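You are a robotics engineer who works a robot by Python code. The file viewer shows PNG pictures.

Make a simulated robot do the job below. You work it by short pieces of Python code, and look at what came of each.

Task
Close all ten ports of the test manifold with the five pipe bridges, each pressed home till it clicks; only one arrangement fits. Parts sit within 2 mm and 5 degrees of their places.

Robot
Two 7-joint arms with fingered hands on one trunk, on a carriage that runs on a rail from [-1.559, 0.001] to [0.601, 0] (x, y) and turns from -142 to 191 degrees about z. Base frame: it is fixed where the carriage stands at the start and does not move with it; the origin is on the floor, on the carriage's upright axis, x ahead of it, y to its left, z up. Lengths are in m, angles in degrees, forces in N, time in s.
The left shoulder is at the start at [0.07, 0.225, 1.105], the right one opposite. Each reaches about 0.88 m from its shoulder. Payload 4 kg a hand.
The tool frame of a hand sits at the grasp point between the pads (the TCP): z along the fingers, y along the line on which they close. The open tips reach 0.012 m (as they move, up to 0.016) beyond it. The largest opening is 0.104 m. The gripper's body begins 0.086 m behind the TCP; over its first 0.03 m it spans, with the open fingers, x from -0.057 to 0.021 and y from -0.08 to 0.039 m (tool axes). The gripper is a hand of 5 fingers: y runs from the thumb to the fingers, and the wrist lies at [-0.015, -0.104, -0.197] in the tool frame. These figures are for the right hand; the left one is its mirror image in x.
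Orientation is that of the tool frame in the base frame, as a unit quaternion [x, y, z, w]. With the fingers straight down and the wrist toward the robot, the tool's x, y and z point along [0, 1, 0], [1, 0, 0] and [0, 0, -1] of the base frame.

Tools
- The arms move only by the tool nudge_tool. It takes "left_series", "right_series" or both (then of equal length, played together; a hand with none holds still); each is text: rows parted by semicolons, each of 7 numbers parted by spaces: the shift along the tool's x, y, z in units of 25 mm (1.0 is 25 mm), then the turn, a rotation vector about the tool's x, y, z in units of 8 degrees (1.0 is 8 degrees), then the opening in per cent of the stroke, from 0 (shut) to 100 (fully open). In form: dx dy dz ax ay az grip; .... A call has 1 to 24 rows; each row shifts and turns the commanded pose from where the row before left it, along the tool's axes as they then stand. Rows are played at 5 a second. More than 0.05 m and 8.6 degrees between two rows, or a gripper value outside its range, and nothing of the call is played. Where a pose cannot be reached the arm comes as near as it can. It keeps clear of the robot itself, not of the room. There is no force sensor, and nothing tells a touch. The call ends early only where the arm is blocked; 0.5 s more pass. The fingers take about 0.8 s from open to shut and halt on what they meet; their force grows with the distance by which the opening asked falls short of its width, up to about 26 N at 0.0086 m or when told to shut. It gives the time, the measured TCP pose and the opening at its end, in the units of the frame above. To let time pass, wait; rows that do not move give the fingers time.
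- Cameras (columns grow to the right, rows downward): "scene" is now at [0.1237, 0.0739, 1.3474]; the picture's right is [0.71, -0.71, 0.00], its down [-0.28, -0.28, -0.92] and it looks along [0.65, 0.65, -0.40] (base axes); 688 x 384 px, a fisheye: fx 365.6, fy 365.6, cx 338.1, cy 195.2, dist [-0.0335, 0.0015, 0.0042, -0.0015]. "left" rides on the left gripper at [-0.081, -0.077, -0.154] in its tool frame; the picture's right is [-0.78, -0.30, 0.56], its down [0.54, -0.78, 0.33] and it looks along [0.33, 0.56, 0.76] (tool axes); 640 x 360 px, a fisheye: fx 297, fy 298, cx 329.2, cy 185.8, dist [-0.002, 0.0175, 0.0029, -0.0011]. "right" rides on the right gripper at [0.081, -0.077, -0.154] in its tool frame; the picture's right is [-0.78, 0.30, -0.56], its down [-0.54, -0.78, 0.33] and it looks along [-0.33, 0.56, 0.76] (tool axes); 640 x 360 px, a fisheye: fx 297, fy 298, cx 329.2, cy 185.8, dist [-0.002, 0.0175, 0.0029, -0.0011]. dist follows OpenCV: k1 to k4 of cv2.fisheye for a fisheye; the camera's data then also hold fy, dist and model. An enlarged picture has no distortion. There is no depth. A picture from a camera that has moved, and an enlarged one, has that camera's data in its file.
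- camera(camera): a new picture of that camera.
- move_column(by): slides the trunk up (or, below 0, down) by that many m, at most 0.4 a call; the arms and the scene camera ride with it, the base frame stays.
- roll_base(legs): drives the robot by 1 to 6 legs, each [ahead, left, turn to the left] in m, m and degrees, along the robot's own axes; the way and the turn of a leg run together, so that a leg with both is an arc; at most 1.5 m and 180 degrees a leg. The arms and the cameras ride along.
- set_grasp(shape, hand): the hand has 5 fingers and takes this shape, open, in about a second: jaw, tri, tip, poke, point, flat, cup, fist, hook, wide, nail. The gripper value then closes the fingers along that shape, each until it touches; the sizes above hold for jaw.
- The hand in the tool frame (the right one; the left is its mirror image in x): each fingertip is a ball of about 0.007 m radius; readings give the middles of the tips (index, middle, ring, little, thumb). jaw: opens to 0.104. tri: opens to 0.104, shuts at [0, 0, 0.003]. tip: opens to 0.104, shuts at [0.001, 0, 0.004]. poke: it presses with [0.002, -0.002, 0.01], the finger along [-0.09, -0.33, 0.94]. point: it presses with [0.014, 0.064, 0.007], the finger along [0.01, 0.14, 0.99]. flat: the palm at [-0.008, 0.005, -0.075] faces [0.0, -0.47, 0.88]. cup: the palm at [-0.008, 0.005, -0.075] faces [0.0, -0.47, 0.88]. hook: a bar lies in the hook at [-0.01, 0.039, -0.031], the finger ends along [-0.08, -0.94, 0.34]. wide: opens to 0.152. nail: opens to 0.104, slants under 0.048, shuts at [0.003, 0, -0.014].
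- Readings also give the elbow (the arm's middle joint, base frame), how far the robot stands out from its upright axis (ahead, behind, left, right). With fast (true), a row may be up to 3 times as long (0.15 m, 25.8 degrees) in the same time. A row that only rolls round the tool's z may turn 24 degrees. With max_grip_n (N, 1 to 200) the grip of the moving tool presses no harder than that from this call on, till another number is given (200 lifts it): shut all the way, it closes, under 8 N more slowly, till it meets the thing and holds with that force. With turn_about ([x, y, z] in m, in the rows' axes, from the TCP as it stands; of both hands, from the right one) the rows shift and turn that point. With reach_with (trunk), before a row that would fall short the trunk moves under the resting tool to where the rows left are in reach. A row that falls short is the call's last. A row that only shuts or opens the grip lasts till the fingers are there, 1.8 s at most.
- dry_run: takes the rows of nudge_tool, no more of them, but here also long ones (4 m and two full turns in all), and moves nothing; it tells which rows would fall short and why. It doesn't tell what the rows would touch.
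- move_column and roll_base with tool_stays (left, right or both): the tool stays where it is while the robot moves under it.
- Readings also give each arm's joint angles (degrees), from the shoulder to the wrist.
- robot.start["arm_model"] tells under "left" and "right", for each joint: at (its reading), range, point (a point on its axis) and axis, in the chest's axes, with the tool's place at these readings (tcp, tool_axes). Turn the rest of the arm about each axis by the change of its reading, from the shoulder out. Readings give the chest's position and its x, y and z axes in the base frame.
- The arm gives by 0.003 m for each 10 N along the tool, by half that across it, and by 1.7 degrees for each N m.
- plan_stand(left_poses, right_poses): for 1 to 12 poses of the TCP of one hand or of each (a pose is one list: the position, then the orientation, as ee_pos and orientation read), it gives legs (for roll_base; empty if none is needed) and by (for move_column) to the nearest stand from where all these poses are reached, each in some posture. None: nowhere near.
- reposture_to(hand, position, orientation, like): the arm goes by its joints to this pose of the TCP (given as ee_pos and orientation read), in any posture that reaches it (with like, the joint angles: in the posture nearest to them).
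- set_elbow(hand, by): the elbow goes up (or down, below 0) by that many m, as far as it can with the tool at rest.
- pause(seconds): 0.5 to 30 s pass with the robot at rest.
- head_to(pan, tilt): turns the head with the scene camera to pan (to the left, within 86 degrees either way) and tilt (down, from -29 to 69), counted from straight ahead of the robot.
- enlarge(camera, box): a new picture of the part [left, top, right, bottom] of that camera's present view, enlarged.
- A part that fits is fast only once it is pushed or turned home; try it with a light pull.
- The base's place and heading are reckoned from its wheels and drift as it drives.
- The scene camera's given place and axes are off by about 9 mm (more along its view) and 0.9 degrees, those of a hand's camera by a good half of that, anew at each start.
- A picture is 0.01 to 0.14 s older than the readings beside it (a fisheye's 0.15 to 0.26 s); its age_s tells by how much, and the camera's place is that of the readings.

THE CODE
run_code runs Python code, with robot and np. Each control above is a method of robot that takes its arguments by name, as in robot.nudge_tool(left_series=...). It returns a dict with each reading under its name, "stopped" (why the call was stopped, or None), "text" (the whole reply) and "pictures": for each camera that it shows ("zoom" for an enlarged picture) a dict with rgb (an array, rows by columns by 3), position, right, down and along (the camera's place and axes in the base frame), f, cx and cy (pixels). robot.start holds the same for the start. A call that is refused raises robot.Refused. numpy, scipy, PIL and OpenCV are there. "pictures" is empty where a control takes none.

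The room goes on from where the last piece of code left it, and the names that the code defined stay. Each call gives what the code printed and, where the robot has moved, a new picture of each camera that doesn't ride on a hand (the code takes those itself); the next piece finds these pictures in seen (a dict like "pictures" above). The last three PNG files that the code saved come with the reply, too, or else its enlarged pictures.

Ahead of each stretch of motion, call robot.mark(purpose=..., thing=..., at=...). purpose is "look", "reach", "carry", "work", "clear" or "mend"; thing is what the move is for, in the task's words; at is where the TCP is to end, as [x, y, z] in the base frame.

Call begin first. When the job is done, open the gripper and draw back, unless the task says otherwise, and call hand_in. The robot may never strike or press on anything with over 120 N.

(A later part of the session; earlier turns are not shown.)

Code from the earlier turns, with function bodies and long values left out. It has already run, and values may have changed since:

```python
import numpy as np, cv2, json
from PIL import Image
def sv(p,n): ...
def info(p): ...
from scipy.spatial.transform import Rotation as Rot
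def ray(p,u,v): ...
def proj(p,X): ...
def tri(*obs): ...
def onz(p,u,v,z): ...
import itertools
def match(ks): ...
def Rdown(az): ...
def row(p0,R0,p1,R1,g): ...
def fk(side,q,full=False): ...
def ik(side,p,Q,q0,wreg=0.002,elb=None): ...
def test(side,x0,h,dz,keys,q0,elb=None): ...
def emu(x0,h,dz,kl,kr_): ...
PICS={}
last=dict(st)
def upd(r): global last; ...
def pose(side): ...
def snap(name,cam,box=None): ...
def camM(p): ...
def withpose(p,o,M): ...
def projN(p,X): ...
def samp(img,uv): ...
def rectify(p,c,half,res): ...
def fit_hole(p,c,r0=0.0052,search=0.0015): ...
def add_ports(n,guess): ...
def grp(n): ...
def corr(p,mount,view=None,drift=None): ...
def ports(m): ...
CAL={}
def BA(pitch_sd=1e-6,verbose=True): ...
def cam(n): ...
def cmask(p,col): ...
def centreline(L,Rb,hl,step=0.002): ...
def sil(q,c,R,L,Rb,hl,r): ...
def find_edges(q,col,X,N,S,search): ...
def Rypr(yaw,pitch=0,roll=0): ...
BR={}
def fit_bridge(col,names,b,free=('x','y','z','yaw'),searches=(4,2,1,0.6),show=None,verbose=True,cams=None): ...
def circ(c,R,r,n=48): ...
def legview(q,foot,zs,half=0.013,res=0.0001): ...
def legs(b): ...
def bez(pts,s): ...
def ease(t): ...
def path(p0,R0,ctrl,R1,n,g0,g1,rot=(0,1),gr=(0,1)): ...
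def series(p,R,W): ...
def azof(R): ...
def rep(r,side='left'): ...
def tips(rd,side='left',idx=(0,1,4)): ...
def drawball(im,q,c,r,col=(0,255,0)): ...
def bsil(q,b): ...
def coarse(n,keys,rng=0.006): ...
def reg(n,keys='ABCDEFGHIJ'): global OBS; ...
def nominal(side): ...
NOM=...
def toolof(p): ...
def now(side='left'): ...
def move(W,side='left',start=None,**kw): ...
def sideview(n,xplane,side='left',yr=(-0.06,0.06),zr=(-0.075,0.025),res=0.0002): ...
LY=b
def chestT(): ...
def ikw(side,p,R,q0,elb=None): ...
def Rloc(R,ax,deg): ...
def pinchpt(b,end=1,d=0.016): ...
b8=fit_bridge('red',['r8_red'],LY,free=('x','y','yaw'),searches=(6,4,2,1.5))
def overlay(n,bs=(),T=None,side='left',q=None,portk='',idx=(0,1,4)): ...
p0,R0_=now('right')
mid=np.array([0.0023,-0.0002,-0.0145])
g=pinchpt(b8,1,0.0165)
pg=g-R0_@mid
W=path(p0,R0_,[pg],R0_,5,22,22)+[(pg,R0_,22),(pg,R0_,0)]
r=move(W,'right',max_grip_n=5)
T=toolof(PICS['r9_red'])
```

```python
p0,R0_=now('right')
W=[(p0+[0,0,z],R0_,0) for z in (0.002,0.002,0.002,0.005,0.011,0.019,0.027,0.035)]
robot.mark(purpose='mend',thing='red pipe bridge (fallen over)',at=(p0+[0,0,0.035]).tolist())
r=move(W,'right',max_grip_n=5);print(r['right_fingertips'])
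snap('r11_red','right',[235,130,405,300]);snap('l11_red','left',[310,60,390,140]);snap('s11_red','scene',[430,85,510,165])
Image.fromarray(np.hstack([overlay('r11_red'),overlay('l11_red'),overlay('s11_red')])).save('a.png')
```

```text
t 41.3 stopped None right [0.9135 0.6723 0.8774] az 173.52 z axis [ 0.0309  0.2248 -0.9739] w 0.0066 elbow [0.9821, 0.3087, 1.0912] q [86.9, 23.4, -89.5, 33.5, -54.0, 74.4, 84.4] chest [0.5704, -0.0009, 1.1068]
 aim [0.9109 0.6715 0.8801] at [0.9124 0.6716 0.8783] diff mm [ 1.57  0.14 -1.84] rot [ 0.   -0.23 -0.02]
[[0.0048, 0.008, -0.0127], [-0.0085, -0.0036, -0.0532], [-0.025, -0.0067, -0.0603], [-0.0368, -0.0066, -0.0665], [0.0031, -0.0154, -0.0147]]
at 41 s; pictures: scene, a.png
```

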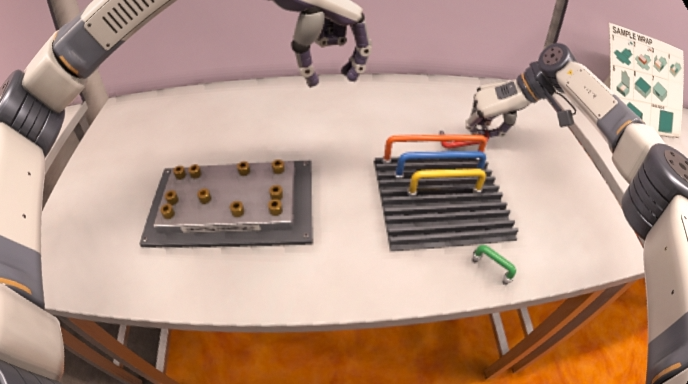

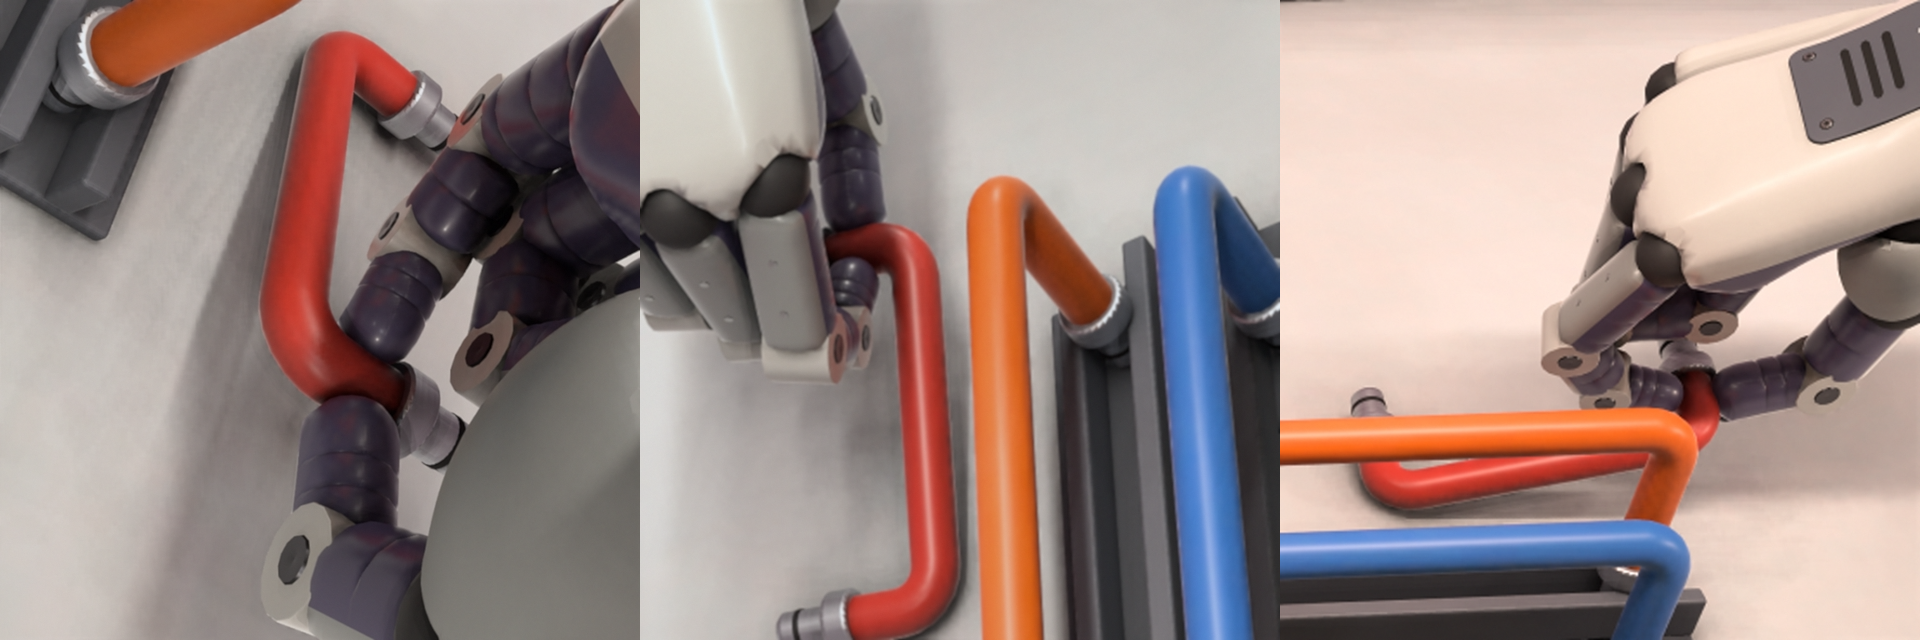

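```python
def refit(col,names,b0,cams=None,show=None,free=('x','y','z','yaw','pitch','roll'),searches=(6,4,2,1.5,1.5)):
    return fit_bridge(col,names,b0,free=free,searches=searches,show=show,cams=cams)
b=dict(LY,x=0.872,y=0.657,z=0.872,pitch=-20,yaw=-3,roll=94)
b11=refit('red',['r11_red','l11_red','s11_red'],b,show='a.png')
print(legs(b11));T=now('right');Rb=Rypr(b11['yaw'],b11['pitch'],b11['roll'])
for i in (0,4):
    t=T[0]+T[1]@np.array(last['right_fingertips'][i]);print('tip in bridge frame',Rb.T@(t-legs(b11)[1]))
```

```text
red x=870.15(0.09) y=658.31(0.11) z=869.09(0.13) yaw=-7.69(0.12) pitch=-18.26(0.11) roll=104.61(0.76) | r11_red:133/0.14 l11_red:130/0.34 s11_red:94/0.44
(array([0.8278, 0.664 , 0.855 ]), array([0.9125, 0.6526, 0.8832]))
tip in bridge frame [-0.008   0.0062 -0.0131]
tip in bridge frame [ 0.015   0.0009 -0.0135]
at 41 s; pictures: a.png
```

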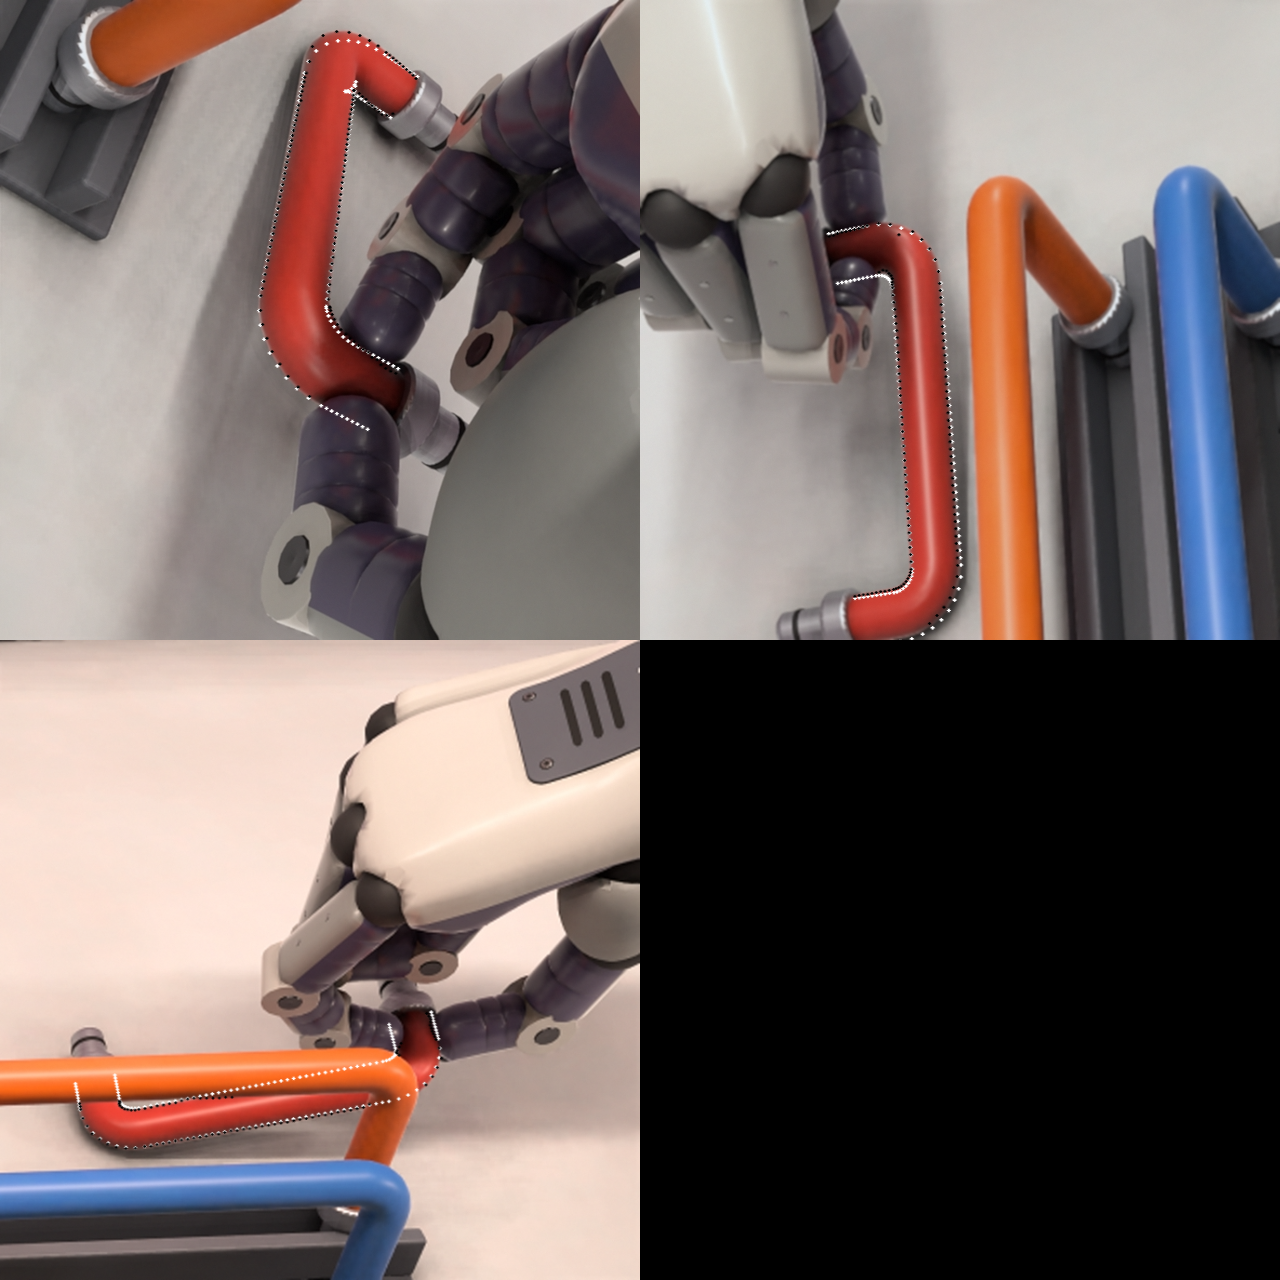

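```python
p0,R0_=now('right')
W=[(p0+[0,0,z],R0_,0) for z in (0,0,0,0.004,0.010,0.016,0.020)]
robot.mark(purpose='mend',thing='red pipe bridge (fallen over)',at=(p0+[0,0,0.02]).tolist())
r=move(W,'right',max_grip_n=12);print(r['right_fingertips'])
snap('r12_red','right',[235,130,405,300]);snap('l12_red','left',[305,60,395,150]);snap('s12_red','scene',[430,85,510,165])
Image.fromarray(np.hstack([overlay('r12_red'),overlay('l12_red'),overlay('s12_red')])).save('a.png')
```

```text
t 43.1 stopped None right [0.9139 0.6741 0.8982] az 173.52 z axis [ 0.0309  0.2248 -0.9739] w 0.0041 elbow [0.9845, 0.3103, 1.1001] q [88.7, 23.3, -89.4, 33.6, -54.0, 75.8, 85.6] chest [0.5705, -0.0009, 1.1068]
 aim [0.9124 0.6716 0.8983] at [0.9126 0.6733 0.8988] diff mm [0.14 1.72 0.53] rot [ 0.13 -0.03 -0.03]
[[0.0048, 0.008, -0.0127], [-0.009, -0.004, -0.0573], [-0.0253, -0.0044, -0.0639], [-0.0363, -0.0063, -0.0701], [0.0021, -0.0143, -0.0156]]
at 43 s; pictures: scene, a.png
```

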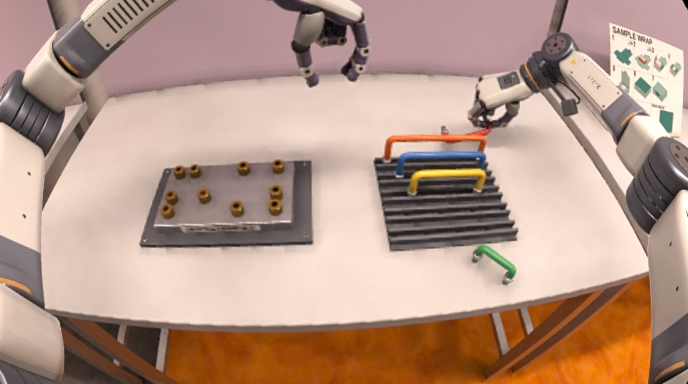

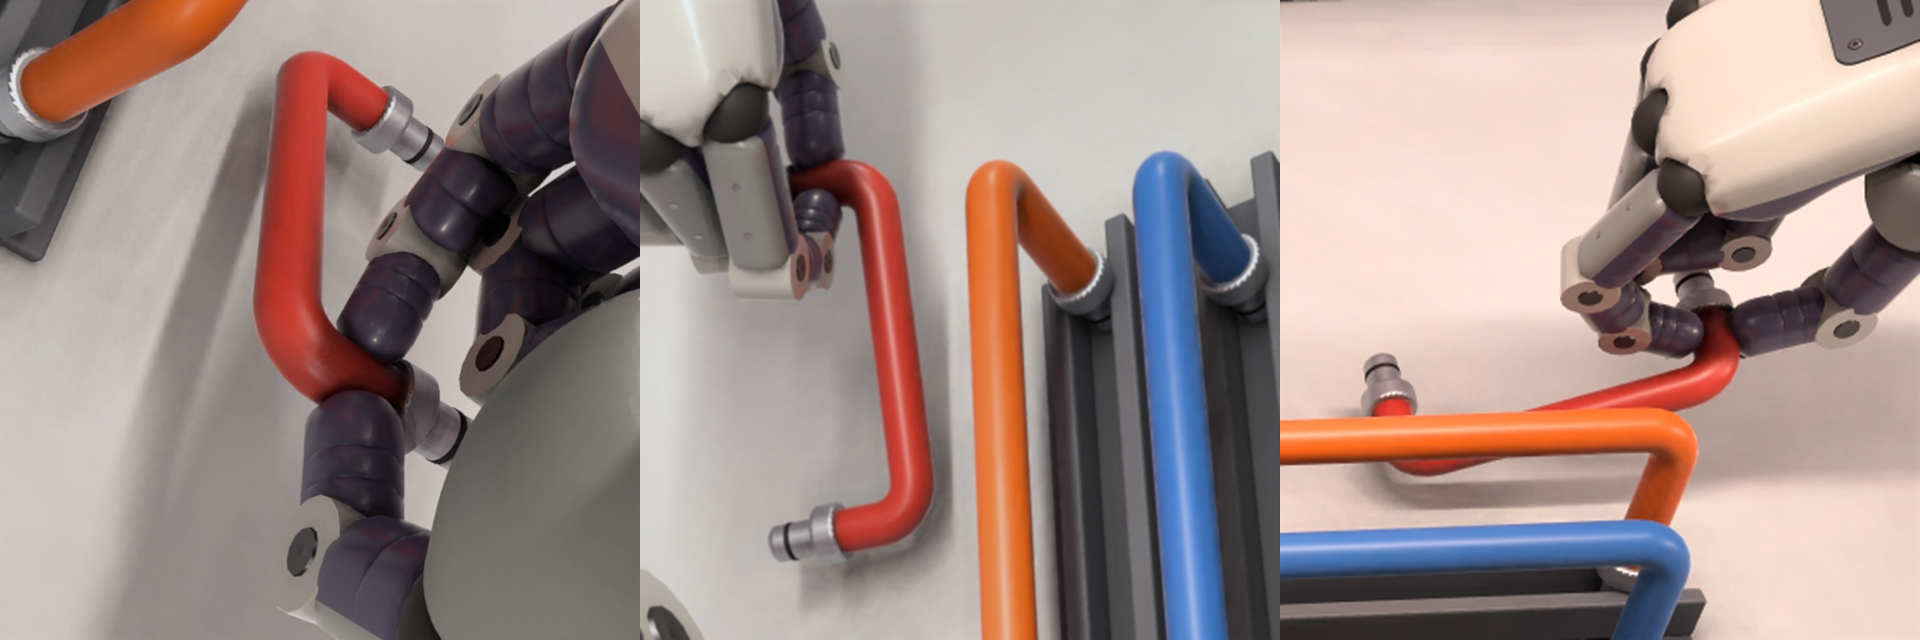

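```python
b=dict(b11,z=b11['z']+0.018,pitch=-21)
b12=refit('red',['r12_red','l12_red','s12_red'],b,show='a.png')
print(legs(b12));T=now('right')
def Tb(b): return np.array([b['x'],b['y'],b['z']]),Rypr(b['yaw'],b['pitch'],b['roll'])
def setT(b,c,R):
    y,p,r=Rot.from_matrix(R).as_euler('ZYX',degrees=True);return dict(b,x=c[0],y=c[1],z=c[2],yaw=y,pitch=p,roll=r)
def inhand(b,T): c,R=Tb(b);return T[1].T@(c-T[0]),T[1].T@R
def outhand(b,ih,T): return setT(b,T[0]+T[1]@ih[0],T[1]@ih[1])
ihR=inhand(b12,T);print(ihR)
Rb=Tb(b12)[1]
for i in (0,4):
    t=T[0]+T[1]@np.array(last['right_fingertips'][i]);print('tip in bridge frame',Rb.T@(t-legs(b12)[1]))
```

```text
red x=870.11(0.08) y=656.82(0.08) z=887.00(0.13) yaw=-6.79(0.12) pitch=-23.05(0.08) roll=92.62(0.59) | r12_red:121/0.35 l12_red:140/0.19 s12_red:76/0.66
(array([0.829 , 0.6617, 0.8694]), array([0.9112, 0.6519, 0.9046]))
(array([0.0233, 0.0404, 0.0065]), array([[-0.0835, -0.1683,  0.9822],
       [-0.9218,  0.3876, -0.0119],
       [-0.3787, -0.9063, -0.1875]]))
tip in bridge frame [-0.0063  0.0079 -0.0142]
tip in bridge frame [ 0.0155  0.0024 -0.016 ]
at 43 s; pictures: a.png
```

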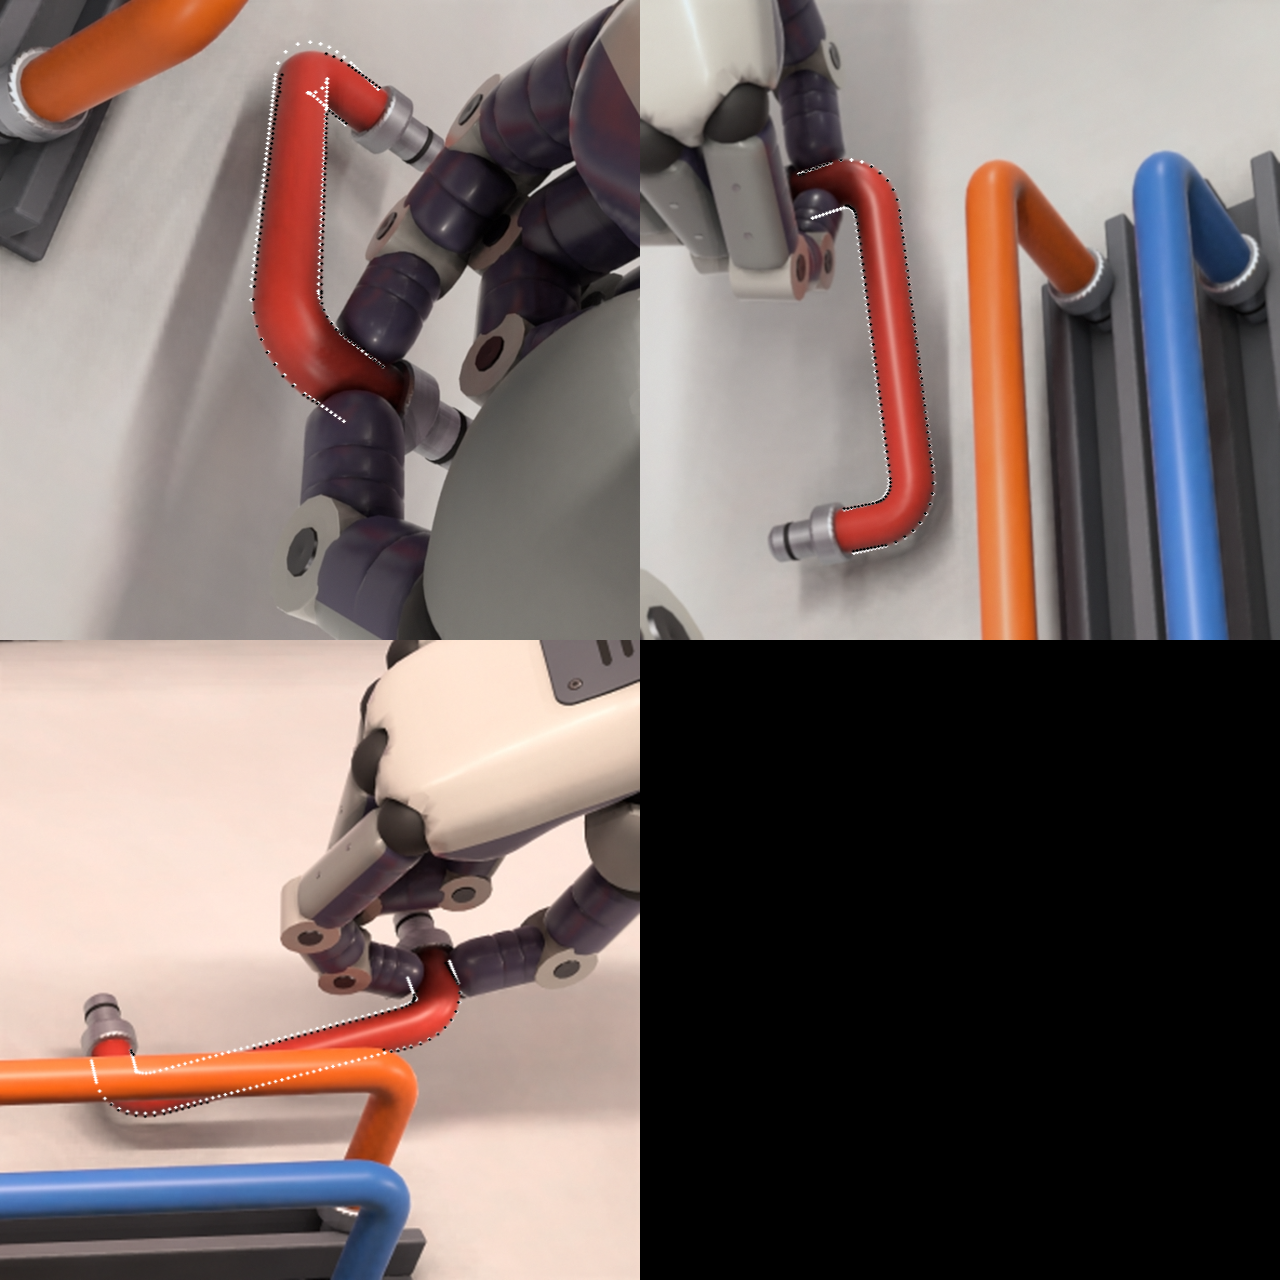

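```python
def handpts(side,shape='curl'):
    P=[]
    for x in np.linspace(-0.058,0.024,5):
        for y in np.linspace(-0.068,0.045,5):
            for z in (-0.04,-0.086,-0.129): P.append([x,y,z])
    for a in np.linspace(0,2*np.pi,12,endpoint=False):
        for cc in ([-0.015,-0.104,-0.197],[-0.015,-0.071,-0.153]): P.append(np.array(cc)+0.05*np.array([np.cos(a),0.8*np.sin(a),-0.6*np.sin(a)]))
    for d in itertools.product((-1,1),repeat=3): P.append(np.array([0.081,-0.077,-0.16])+0.02*np.array(d))
    P=np.array(P,float)
    if side=='left': P[:,0]*=-1
    return P
def tubepts(b):
    c,R=Tb(b);P=centreline(b['L'],b['Rb'],HT_of(b))[0];return P@R.T+c
def HT_of(b): return b['hl']+0.0215
def mind(A,B): return np.sqrt(((A[:,None]-B[None])**2).sum(-1)).min()
obst=np.vstack([tubepts(BR[c]) for c in ('orange','blue','yellow','green')])
c0,Rb0=Tb(b12);Rb1=Rypr(-52);c1=np.array([0.61,0.55,1.02])
Wb=path(c0,Rb0,[c0+[-0.005,0.015,0.15],(0.74,0.62,1.04),c1],Rb1,24,0,0,rot=(0.15,1))
W=[];qq=last['right_joint angles']
for i,(c,R,g) in enumerate(Wb):
    Rt=R@ihR[1].T;pt=c-Rt@ihR[0];W.append((pt,Rt,0))
    if i%3==2:
        print(i,'bridge-obst %.3f'%mind(tubepts(setT(b12,c,R)),obst),'hand-obst %.3f'%mind(handpts('right')@Rt.T+pt,obst),end=' ');qq=ikw('right',pt,Rt,qq,elb=0.0)
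p0,R0_=now('right');print(robot.dry_run(right_series=series(p0,R0_,W))['text'])
```

```text
2 bridge-obst 0.047 hand-obst 0.054 right [0.91  0.675 0.925] [ 90  22 -84  32 -59  79  87] err 0.00 elbow [0.98 0.31 1.11]
5 bridge-obst 0.058 hand-obst 0.088 right [0.9   0.673 0.962] [ 89  16 -61  23 -77  90  93] err 0.01 elbow [0.95 0.33 1.11]
8 bridge-obst 0.083 hand-obst 0.117 right [0.871 0.659 0.995] [ 88  12 -35  19 -96  98 107] err 0.02 elbow [0.93 0.34 1.11]
11 bridge-obst 0.092 hand-obst 0.105 right [0.82  0.63  1.009] [ 88  23 -71  39 -53  85 132] err 0.00 elbow [0.98 0.31 1.1 ]
14 bridge-obst 0.077 hand-obst 0.067 right [0.761 0.594 1.009] [ 90  32 -87  61 -32  66 150] err 0.00 elbow [1.03 0.28 1.11]
17 bridge-obst 0.072 hand-obst 0.052 right [0.705 0.559 1.004] [ 90  38 -96  79 -18  47 161] err 0.00 elbow [1.05 0.25 1.11]
20 bridge-obst 0.092 hand-obst 0.046 right [0.659 0.53  1.   ] [  91   41 -102   93   -3   30  163] err 0.00 elbow [1.06 0.24 1.11]
23 bridge-obst 0.118 hand-obst 0.045 right [0.631 0.514 0.999] [  91   41 -106  101   13   20  155] err 0.00 elbow [1.06 0.24 1.11]
every row is in reach
right fingertips at the last pose, as now bent (base frame): [[0.641, 0.525, 1.005], [0.688, 0.526, 1.001], [0.698, 0.526, 0.987], [0.706, 0.527, 0.977], [0.649, 0.504, 1.004]]
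at 43 s; pictures: scene
```

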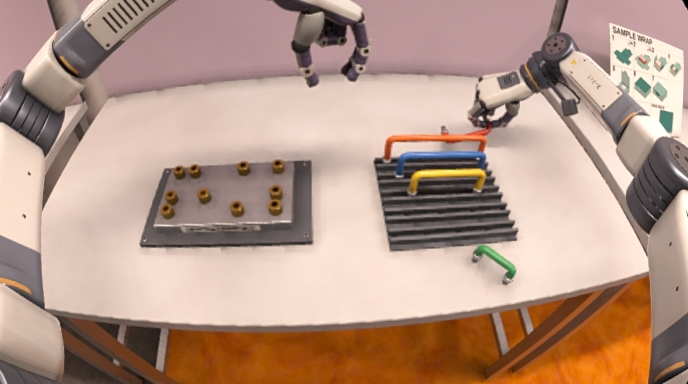

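```python
robot.mark(purpose='mend',thing='red pipe bridge (stand it up for the left hand)',at=W[-1][0].tolist())
r=move(W,'right');print(r['right_fingertips'])
sv(snap('l13_full','left'),'b.png')
```

```text
t 48.4 stopped None right [0.6314 0.5142 1.0008] az 105.06 z axis [-0.9477 -0.2597 -0.1857] w 0.0035 elbow [1.0632, 0.2405, 1.0901] q [87.7, 41.7, -101.0, 100.7, 1.5, 19.8, 165.2] chest [0.5703, -0.0012, 1.1066]
 aim [0.631  0.5136 0.9988] at [0.6323 0.5151 0.9992] diff mm [1.28 1.53 0.36] rot [-0.46 -0.19 -0.07]
[[0.005, 0.0076, -0.0128], [-0.0093, -0.0034, -0.0582], [-0.0247, -0.0053, -0.0649], [-0.0363, -0.0063, -0.0701], [0.0029, -0.0134, -0.014]]
at 48 s; pictures: scene, b.png
```

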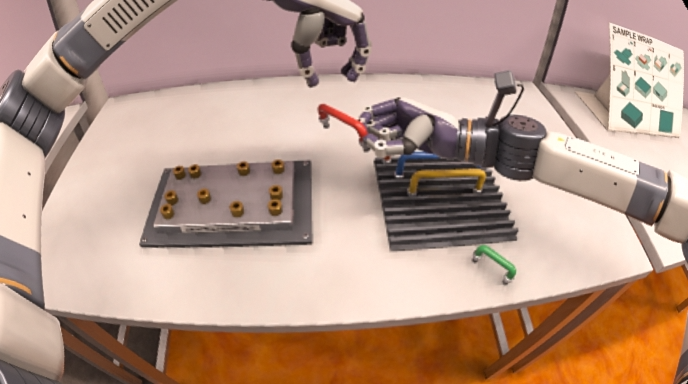

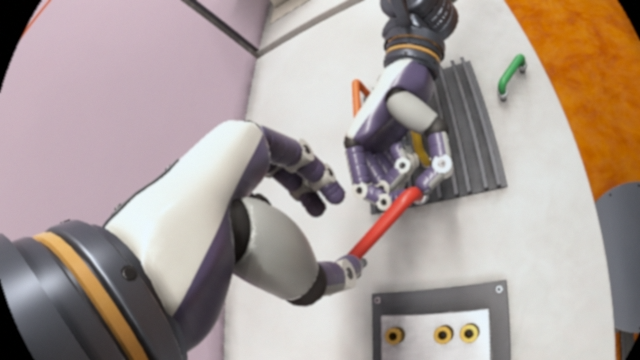

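```python
snap('l13_man','left',[375,280,495,360]);snap('l13_red','left',[325,165,445,285]);snap('l13_f','left',[285,165,395,295])
snap('s13_manL','scene',[150,150,230,230]);snap('s13_manR','scene',[222,148,302,228]);snap('s13_red','scene',[305,80,395,170]);snap('r13_red','right',[235,130,405,300])
reg('l13_man','ABC');reg('s13_manL');reg('s13_manR');BA()
b=outhand(b12,ihR,now('right'))
b13=refit('red',['l13_red','s13_red'],b,searches=(8,6,4,2,1.5),show='a.png')
refit('red',['r13_red'],b13,free=('x','y','z'))
TL=now('left');print('left tool',TL[0],azof(TL[1]),'bridge in left tool',inhand(b13,TL))
Image.fromarray(overlay('l13_f',[b13],TL)).save('b.png')
```

```text
l13_man coarse [-1.  -0.5  0. ] l13_man ['A 5.24/0.01', 'B 5.24/0.01', 'C 5.22/0.02']
s13_manL coarse [-0.5 -0.5  0. ] s13_manL ['E 5.35/0.02', 'F 5.33/0.02', 'G 5.35/0.02', 'H 5.31/0.02', 'I 5.32/0.03']
s13_manR coarse [-1. -1.  0.] s13_manR ['A 5.31/0.01', 'B 5.32/0.02', 'C 5.30/0.02', 'D 5.32/0.02', 'J 5.31/0.02']
l0_man rms mm 0.065; l0_man_a rms mm 0.059; l0_man_b rms mm 0.066; l13_man rms mm 0.077; l1_man rms mm 0.056; l1_manL rms mm 0.077; l1_manR rms mm 0.032; r1_man rms mm 0.165; r1_manL rms mm 0.122; r1_manR rms mm 0.190; s0_man rms mm 0.029; s13_manL rms mm 0.026; s13_manR rms mm 0.025; s2_manL rms mm 0.030; s2_manR rms mm 0.017; s3_manR rms mm 0.015; 
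scene [-4.8633 -0.4495 -0.9299] [ 0.2147 -0.0116 -0.3877] sd [1.  1.5 1.4] [0.06 0.12 0.1 ]
left [-3.7925  5.2567 -2.5102] [-0.5059  0.2086  0.737 ] sd [1.1 1.2 1.6] [0.1  0.08 0.12]
right [3.728  0.2886 0.8004] [ 0.1226 -0.3446  0.1827] sd [1.4 1.3 1.6] [0.12 0.12 0.13]
drift [-0.0018 -0.0016 -0.0017] man [0.4195 0.5397 0.896  0.0015 0.03  ] 0.08669980044224465 sd [1.2395 0.8549 1.7524 2.3859 0.001 ] cost 43.96525108703969
l0 [0.05 0.18 0.61] [ 0.04 -0.02 -0.04] | l1 [-0.01 -0.24 -0.21] [-0.07  0.02 -0.01] | l13 [ 0.07  0.04 -0.36] [-0.01 -0.01  0.03] | r1 [0.09 0.01 0.05] [0.   0.02 0.  ] | s0 [-0.06 -0.22 -0.1 ] [-0.02 -0.    0.03] | s13 [-0.01  0.32 -0.07] [ 0.01 -0.02 -0.03] | s2 [-0.07 -0.05  0.03] [ 0.   -0.   -0.01] | s3 [-0.08 -0.04  0.05] [0.   0.01 0.  ] | 
red x=610.18(0.12) y=551.20(0.19) z=1012.04(0.09) yaw=-53.78(0.07) pitch=-7.68(0.13) roll=10.09(0.52) | l13_red:86/0.05 s13_red:124/0.06
red x=615.20(0.32) y=550.01(0.15) z=1015.54(0.16) | r13_red:130/0.19
left tool [0.6004 0.5476 1.0805] 21.911624574214738 bridge in left tool (array([-0.0004,  0.0107,  0.0684]), array([[-0.9602,  0.2662,  0.085 ],
       [ 0.2445,  0.9476, -0.2056],
       [-0.1353, -0.1766, -0.9749]]))
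at 48 s; pictures: a.png, b.png
```

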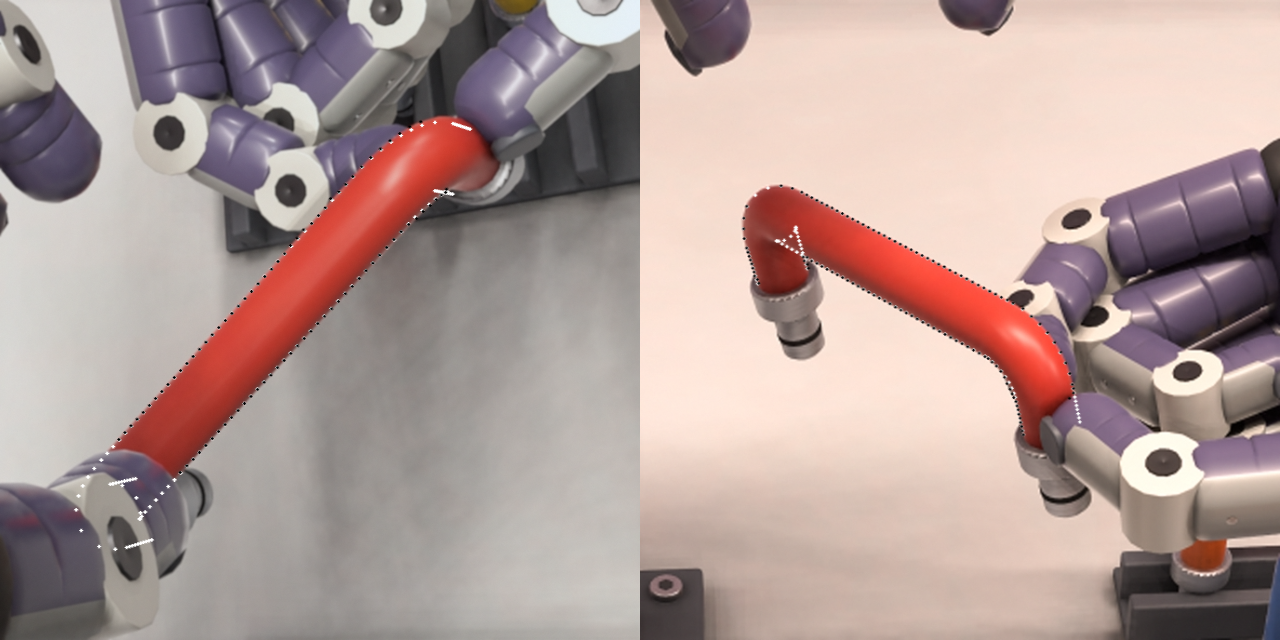

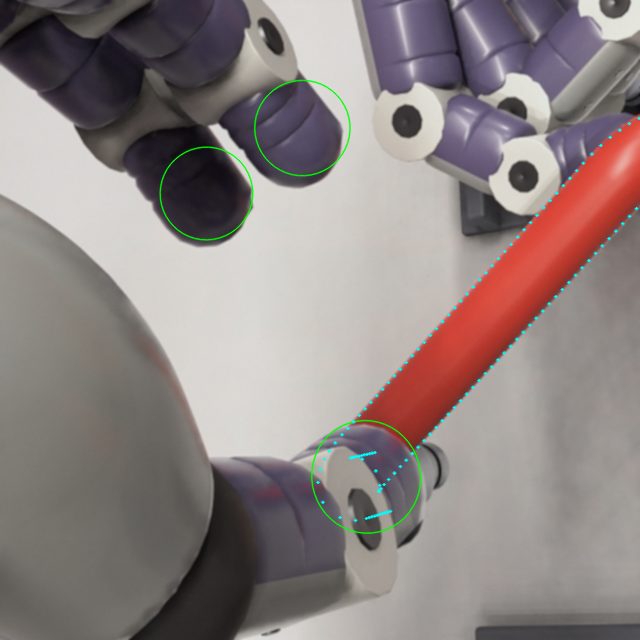

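```python
cb,Rb=Tb(b13);k=688/640
for nm,a,s_ in [('PIP',(169,132),(436*k,218*k)),('DIP',(290,190),(380*k,298*k))]:
    X,e=tri((cam('l13_red'),*a),(cam('s13_red'),*s_));print(nm,Rb.T@(X-cb),e)
Rg=Rb@np.diag([-1,1,-1]);print(azof(Rg),Rg[:,2])
off=-0.012
pg=cb+Rb[:,0]*off+Rg[:,2]*0.002+Rg[:,1]*0.0005;print(pg)
p0,R0_=now()
W=path(p0,R0_,[pg-Rg[:,2]*0.05,pg-Rg[:,2]*0.03,pg],Rg,8,35,27,rot=(0,0.65),gr=(0.0,0.25))
print(robot.dry_run(left_series=series(p0,R0_,W))['text'])
```

```text
PIP [ 0.0153  0.039  -0.0049] [0.3, 0.3]
DIP [ 0.0231  0.0149 -0.0068] [0.2, 0.2]
37.58477971262677 [ 0.2191 -0.0025 -0.9757]
[0.604  0.5611 1.0086]
every row is in reach
left fingertips at the last pose, as now bent (base frame): [[0.631, 0.57, 1.01], [0.62, 0.584, 1.007], [0.573, 0.578, 1.057], [0.564, 0.585, 1.062], [0.586, 0.548, 1.001]]
at 48 s; pictures: scene
```

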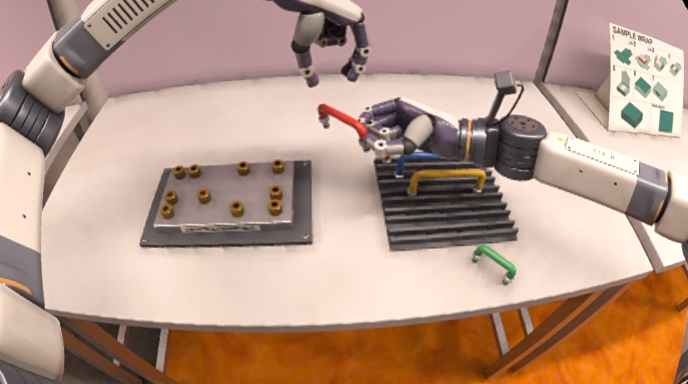

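```python
off=-0.010
pg=cb+Rb[:,0]*off+Rg[:,2]*0.002+Rg[:,1]*0.0005
W=path(p0,R0_,[pg-Rg[:,2]*0.05,pg-Rg[:,2]*0.03,pg],Rg,8,28,28,rot=(0,0.65))
robot.mark(purpose='mend',thing='red pipe bridge (take it from the right hand)',at=pg.tolist())
r=move(W);print(r['left_fingertips'])
snap('l14_red','left',[275,160,425,310]);snap('s14_red','scene',[305,70,395,160])
b14=refit('red',['l14_red','s14_red'],b13,searches=(3,2,1.5))
TL=now();print(inhand(b14,TL))
Image.fromarray(np.hstack([overlay('l14_red',[b14],TL),overlay('s14_red',[b14],TL)])).save('a.png')
```

```text
t 50.4 stopped None left [0.6063 0.5595 1.0079] az 37.46 z axis [ 0.2143  0.0061 -0.9767] w 0.028 elbow [0.184, 0.4033, 1.0935] q [84.9, 47.0, -70.3, 109.1, 80.7, -59.8, 24.3] chest [0.5705, -0.0008, 1.1067]
 aim [0.6052 0.5595 1.0088] at [0.6063 0.5604 1.0091] diff mm [1.1  0.94 0.3 ] rot [ 0.47  0.26 -0.08]
[[-0.0092, 0.0226, 0.0032], [0.0095, 0.0211, 0.004], [0.0251, -0.0073, -0.0557], [0.0362, -0.008, -0.0618], [-0.0005, -0.0213, 0.0031]]
red x=606.55(0.41) y=546.07(0.48) z=1017.72(0.21) yaw=-52.48(0.34) pitch=-6.85(0.33) roll=16.62(1.30) | l14_red:85/0.35 s14_red:111/0.10
(array([-0.0128, -0.0069, -0.0084]), array([[-0.9997,  0.0216, -0.0118],
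       [ 0.0228,  0.9931, -0.1153],
       [ 0.0092, -0.1155, -0.9933]]))
at 50 s; pictures: scene, a.png
```

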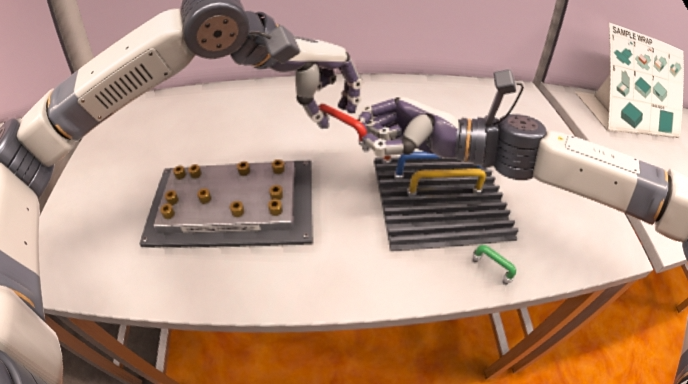

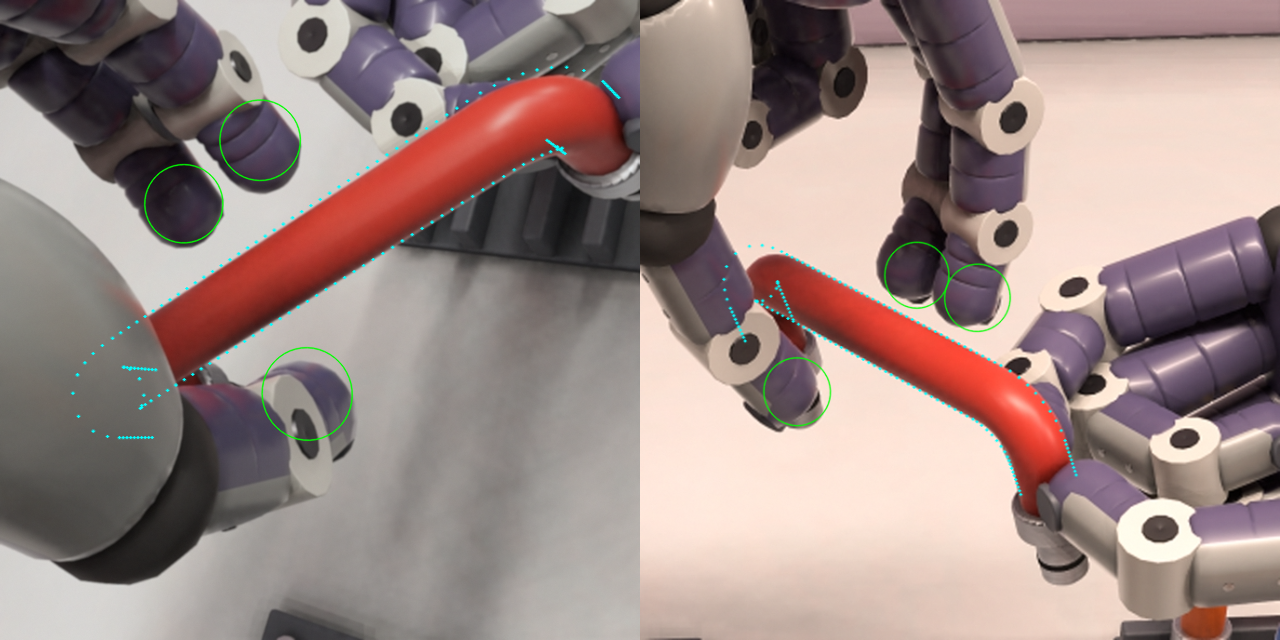

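```python
for n in ['l14_red','s14_red']:
    bb=refit('red',[n],b13,free=('x','y'),searches=(3,2,1.5));print(n,inhand(bb,TL)[0])
bb=refit('red',['l14_red'],b13,searches=(3,2,1.5));print(inhand(bb,TL))
bb=refit('red',['s14_red'],b13,searches=(3,2,1.5));print(inhand(bb,TL))
print(inhand(b13,TL))
```

```text
red x=609.74(0.09) y=548.64(0.12) | l14_red:90/0.08
l14_red [-0.0118 -0.0038 -0.0021]
red x=609.70(0.06) y=551.64(0.08) | s14_red:116/0.07
s14_red [-0.0094 -0.0021 -0.0021]
red x=610.51(0.42) y=549.70(0.25) z=1010.33(0.61) yaw=-51.78(0.41) pitch=-5.28(0.58) roll=13.35(1.85) | l14_red:103/0.03
(array([-0.0112, -0.0029, -0.0003]), array([[-0.9988,  0.0277, -0.04  ],
       [ 0.03  ,  0.9978, -0.059 ],
       [ 0.0383, -0.0601, -0.9975]]))
red x=609.68(0.27) y=549.67(1.56) z=1013.35(1.14) yaw=-53.94(0.20) pitch=-7.96(0.22) roll=9.07(0.87) | s14_red:113/0.05
(array([-0.0112, -0.003 , -0.0034]), array([[-0.9999,  0.001 ,  0.0142],
       [ 0.0013,  0.9998,  0.0192],
       [-0.0142,  0.0192, -0.9997]]))
(array([-0.0101, -0.0019, -0.002 ]), array([[-1.    ,  0.0031,  0.0088],
       [ 0.0031,  1.    ,  0.0009],
       [-0.0088,  0.0009, -1.    ]]))
at 50 s; pictures: none, as the robot has not moved
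```

```python
p0,R0_=now();p1=p0-R0_[:,1]*0.0025
robot.mark(purpose='mend',thing='red pipe bridge (take it from the right hand)',at=p1.tolist())
r=move([(p1,R0_,28),(p1,R0_,0)],max_grip_n=6);print(r['left_fingertips'])
snap('l15_red','left',[275,160,425,310]);snap('s15_red','scene',[305,70,395,160])
TL=now()
for n in ['l15_red','s15_red']:
    bb=refit('red',[n],b13,free=('x','y','yaw'),searches=(3,2,1.5));print(n,inhand(bb,TL)[0])
Image.fromarray(np.hstack([overlay('l15_red',[b13],TL),overlay('s15_red',[b13],TL)])).save('a.png')
```

```text
t 52.3 stopped None left [0.6045 0.5593 1.0072] az 37.47 z axis [ 0.216   0.0052 -0.9764] w 0.0016 elbow [0.1839, 0.4025, 1.0895] q [84.8, 47.2, -70.3, 109.4, 80.7, -59.8, 24.4] chest [0.5704, -0.0008, 1.1066]
 aim [0.6043 0.5589 1.0087] at [0.6046 0.5582 1.0084] diff mm [ 0.32 -0.72 -0.29] rot [-0.16  0.02 -0.  ]
[[-0.0086, 0.0082, 0.0043], [0.0082, 0.0082, 0.0036], [0.0258, -0.0066, -0.06], [0.0354, -0.0072, -0.0668], [0.0006, -0.0092, 0.0028]]
red x=611.46(0.11) y=549.56(0.11) yaw=-55.09(0.14) | l15_red:88/0.13
l15_red [-0.0114  0.0008 -0.0021]
red x=610.77(0.11) y=551.53(0.12) yaw=-55.62(0.13) | s15_red:100/0.08
s15_red [-0.0094  0.0014 -0.0022]
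at 52 s; pictures: scene, a.png
```

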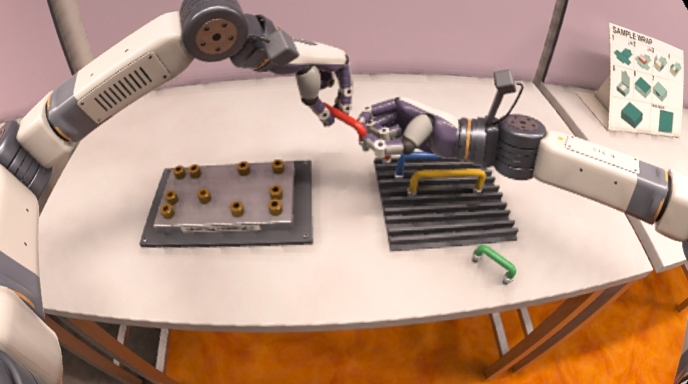

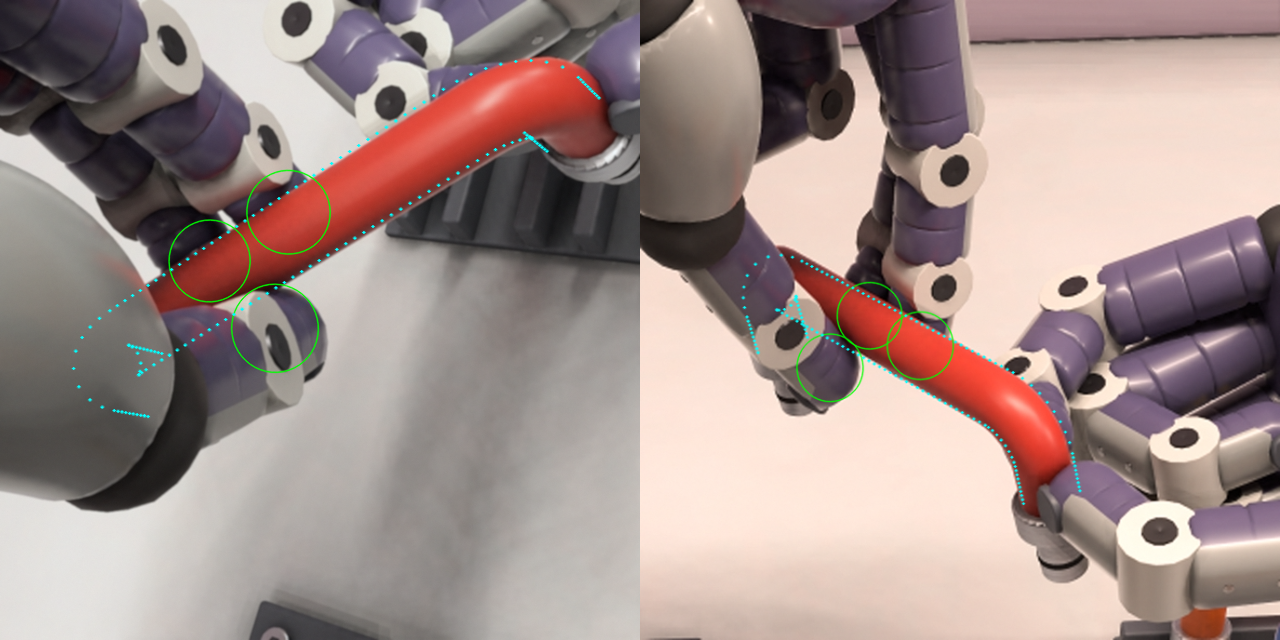

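```python
r=upd(robot.pause(seconds=0.5));print(r['left_fingertips'],r['left_width'],r['right_width'])
snap('l16_red','left',[275,160,425,310]);snap('s16_red','scene',[305,70,395,160]);snap('r16_full','right');snap('r16_red','right',[235,130,405,300])
TL=now()
for n in ['l16_red','s16_red']:
    bb=refit('red',[n],b13,searches=(3,2,1.5));print(n,inhand(bb,TL)[0])
Image.fromarray(np.hstack([overlay('l16_red',[],TL),overlay('s16_red',[],TL),overlay('r16_red',[],TL)])).save('a.png')
```

```text
[[-0.0086, 0.0082, 0.0043], [0.0079, 0.007, 0.0041], [0.025, -0.0065, -0.0647], [0.0356, -0.0065, -0.069], [0.0006, -0.0092, 0.0028]] 0.0015 0.0038
red x=609.42(0.84) y=547.50(0.79) z=1015.91(0.91) yaw=-52.19(1.49) pitch=-3.35(1.90) roll=11.71(7.64) | l16_red:75/0.07
l16_red [-0.0123 -0.0013 -0.0063]
red x=609.32(0.38) y=547.82(1.64) z=1015.89(1.20) yaw=-54.39(0.56) pitch=-5.98(0.53) roll=11.59(0.84) | s16_red:100/0.04
s16_red [-0.012  -0.0012 -0.0063]
at 53 s; pictures: scene, a.png
```

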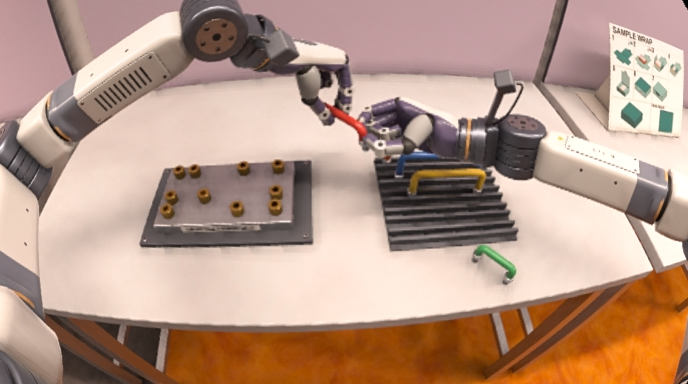

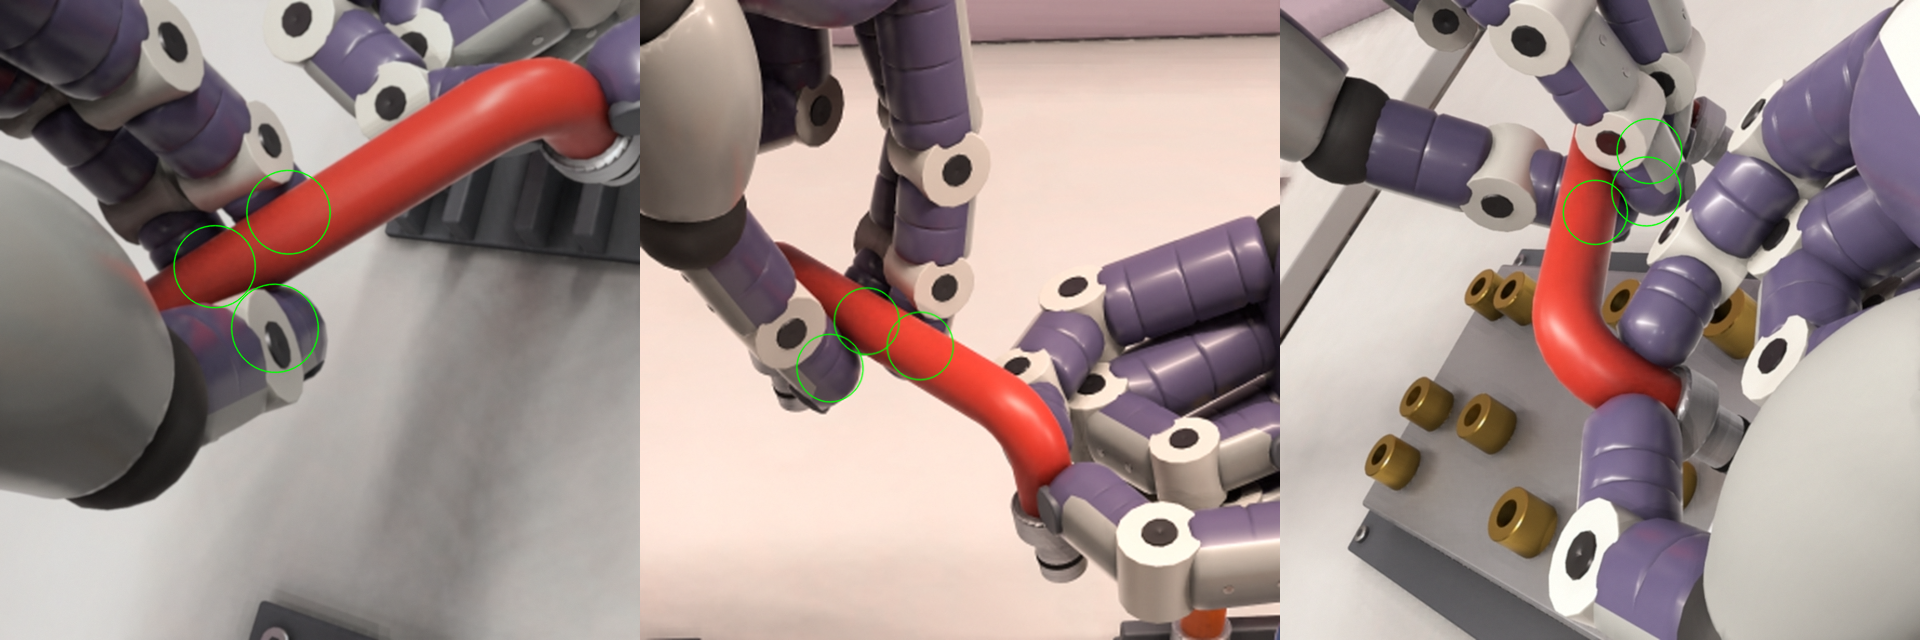

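```python
p0,R0_=now()
robot.mark(purpose='mend',thing='red pipe bridge (take it from the right hand)',at=p0.tolist())
r=move([(p0,R0_,0)]*2,max_grip_n=14);print(r['left_fingertips'])
snap('l17_red','left',[275,160,425,310]);snap('s17_red','scene',[305,70,395,160])
TL=now();bb=refit('red',['s17_red'],bb,searches=(3,2,1.5));print(inhand(bb,TL)[0])
Image.fromarray(np.hstack([overlay('l17_red',[],TL),overlay('s17_red',[],TL)])).save('a.png')
Rpark=Rloc(Rdown(172),'x',-30);ppark=np.array([1.0,0.53,1.08]);print(Rpark[:,2])
q=withpose(PICS['r16_full'],ppark+Rpark@NOM['right'][0],Rpark@NOM['right'][1]);print(projN(q,[[0.33,0.494,0.9],[0.51,0.584,0.9],[0.42,0.54,0.95]]))
p0,R0_=now('right');cb,Rb=Tb(bb);d=Rb[:,1]-0.1*Rb[:,2];d/=np.linalg.norm(d)
W=[(p0,R0_,19)]*2+[(p0+d*s,R0_,19) for s in (0.004,0.013,0.028)]
W+=path(W[-1][0],R0_,[W[-1][0]+d*0.05+[0.02,0,0.03],(0.85,0.54,1.08),ppark],Rpark,14,19,19,rot=(0.15,1))
print(robot.dry_run(right_series=series(p0,R0_,W))['text'])
print(min(mind(handpts('right')@R.T+p,obst) for p,R,g in W))
```

```text
t 53.4 stopped None left [0.6046 0.5592 1.0069] az 37.47 z axis [ 0.2152  0.0035 -0.9766] w 0.0021 elbow [0.1839, 0.4025, 1.0895] q [84.8, 47.2, -70.3, 109.5, 80.6, -59.8, 24.5] chest [0.5704, -0.0008, 1.1066]
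 aim [0.6046 0.5581 1.0084] at [0.6047 0.558  1.0081] diff mm [ 0.06 -0.12 -0.33] rot [-0.01  0.01  0.  ]
[[-0.008, 0.0071, 0.0043], [0.0085, 0.0034, 0.0026], [0.0255, -0.0035, -0.0662], [0.0371, -0.0058, -0.0705], [-0.0001, -0.0048, 0.001]]
red x=610.85(0.36) y=544.78(1.67) z=1019.73(1.21) yaw=-56.78(0.53) pitch=-4.17(0.54) roll=10.32(0.91) | s17_red:101/0.06
[-0.0157 -0.0011 -0.0101]
[-0.4951  0.0696 -0.866 ]
[[247.3467  96.7669]
 [270.8947 141.8068]
 [269.1963 102.0599]]
every row is in reach
right fingertips at the last pose, as now bent (base frame): [[1.001, 0.524, 1.094], [1.034, 0.532, 1.127], [1.041, 0.548, 1.133], [1.046, 0.558, 1.136], [1.02, 0.523, 1.084]]
0.04187728414873597
at 53 s; pictures: scene, a.png
```

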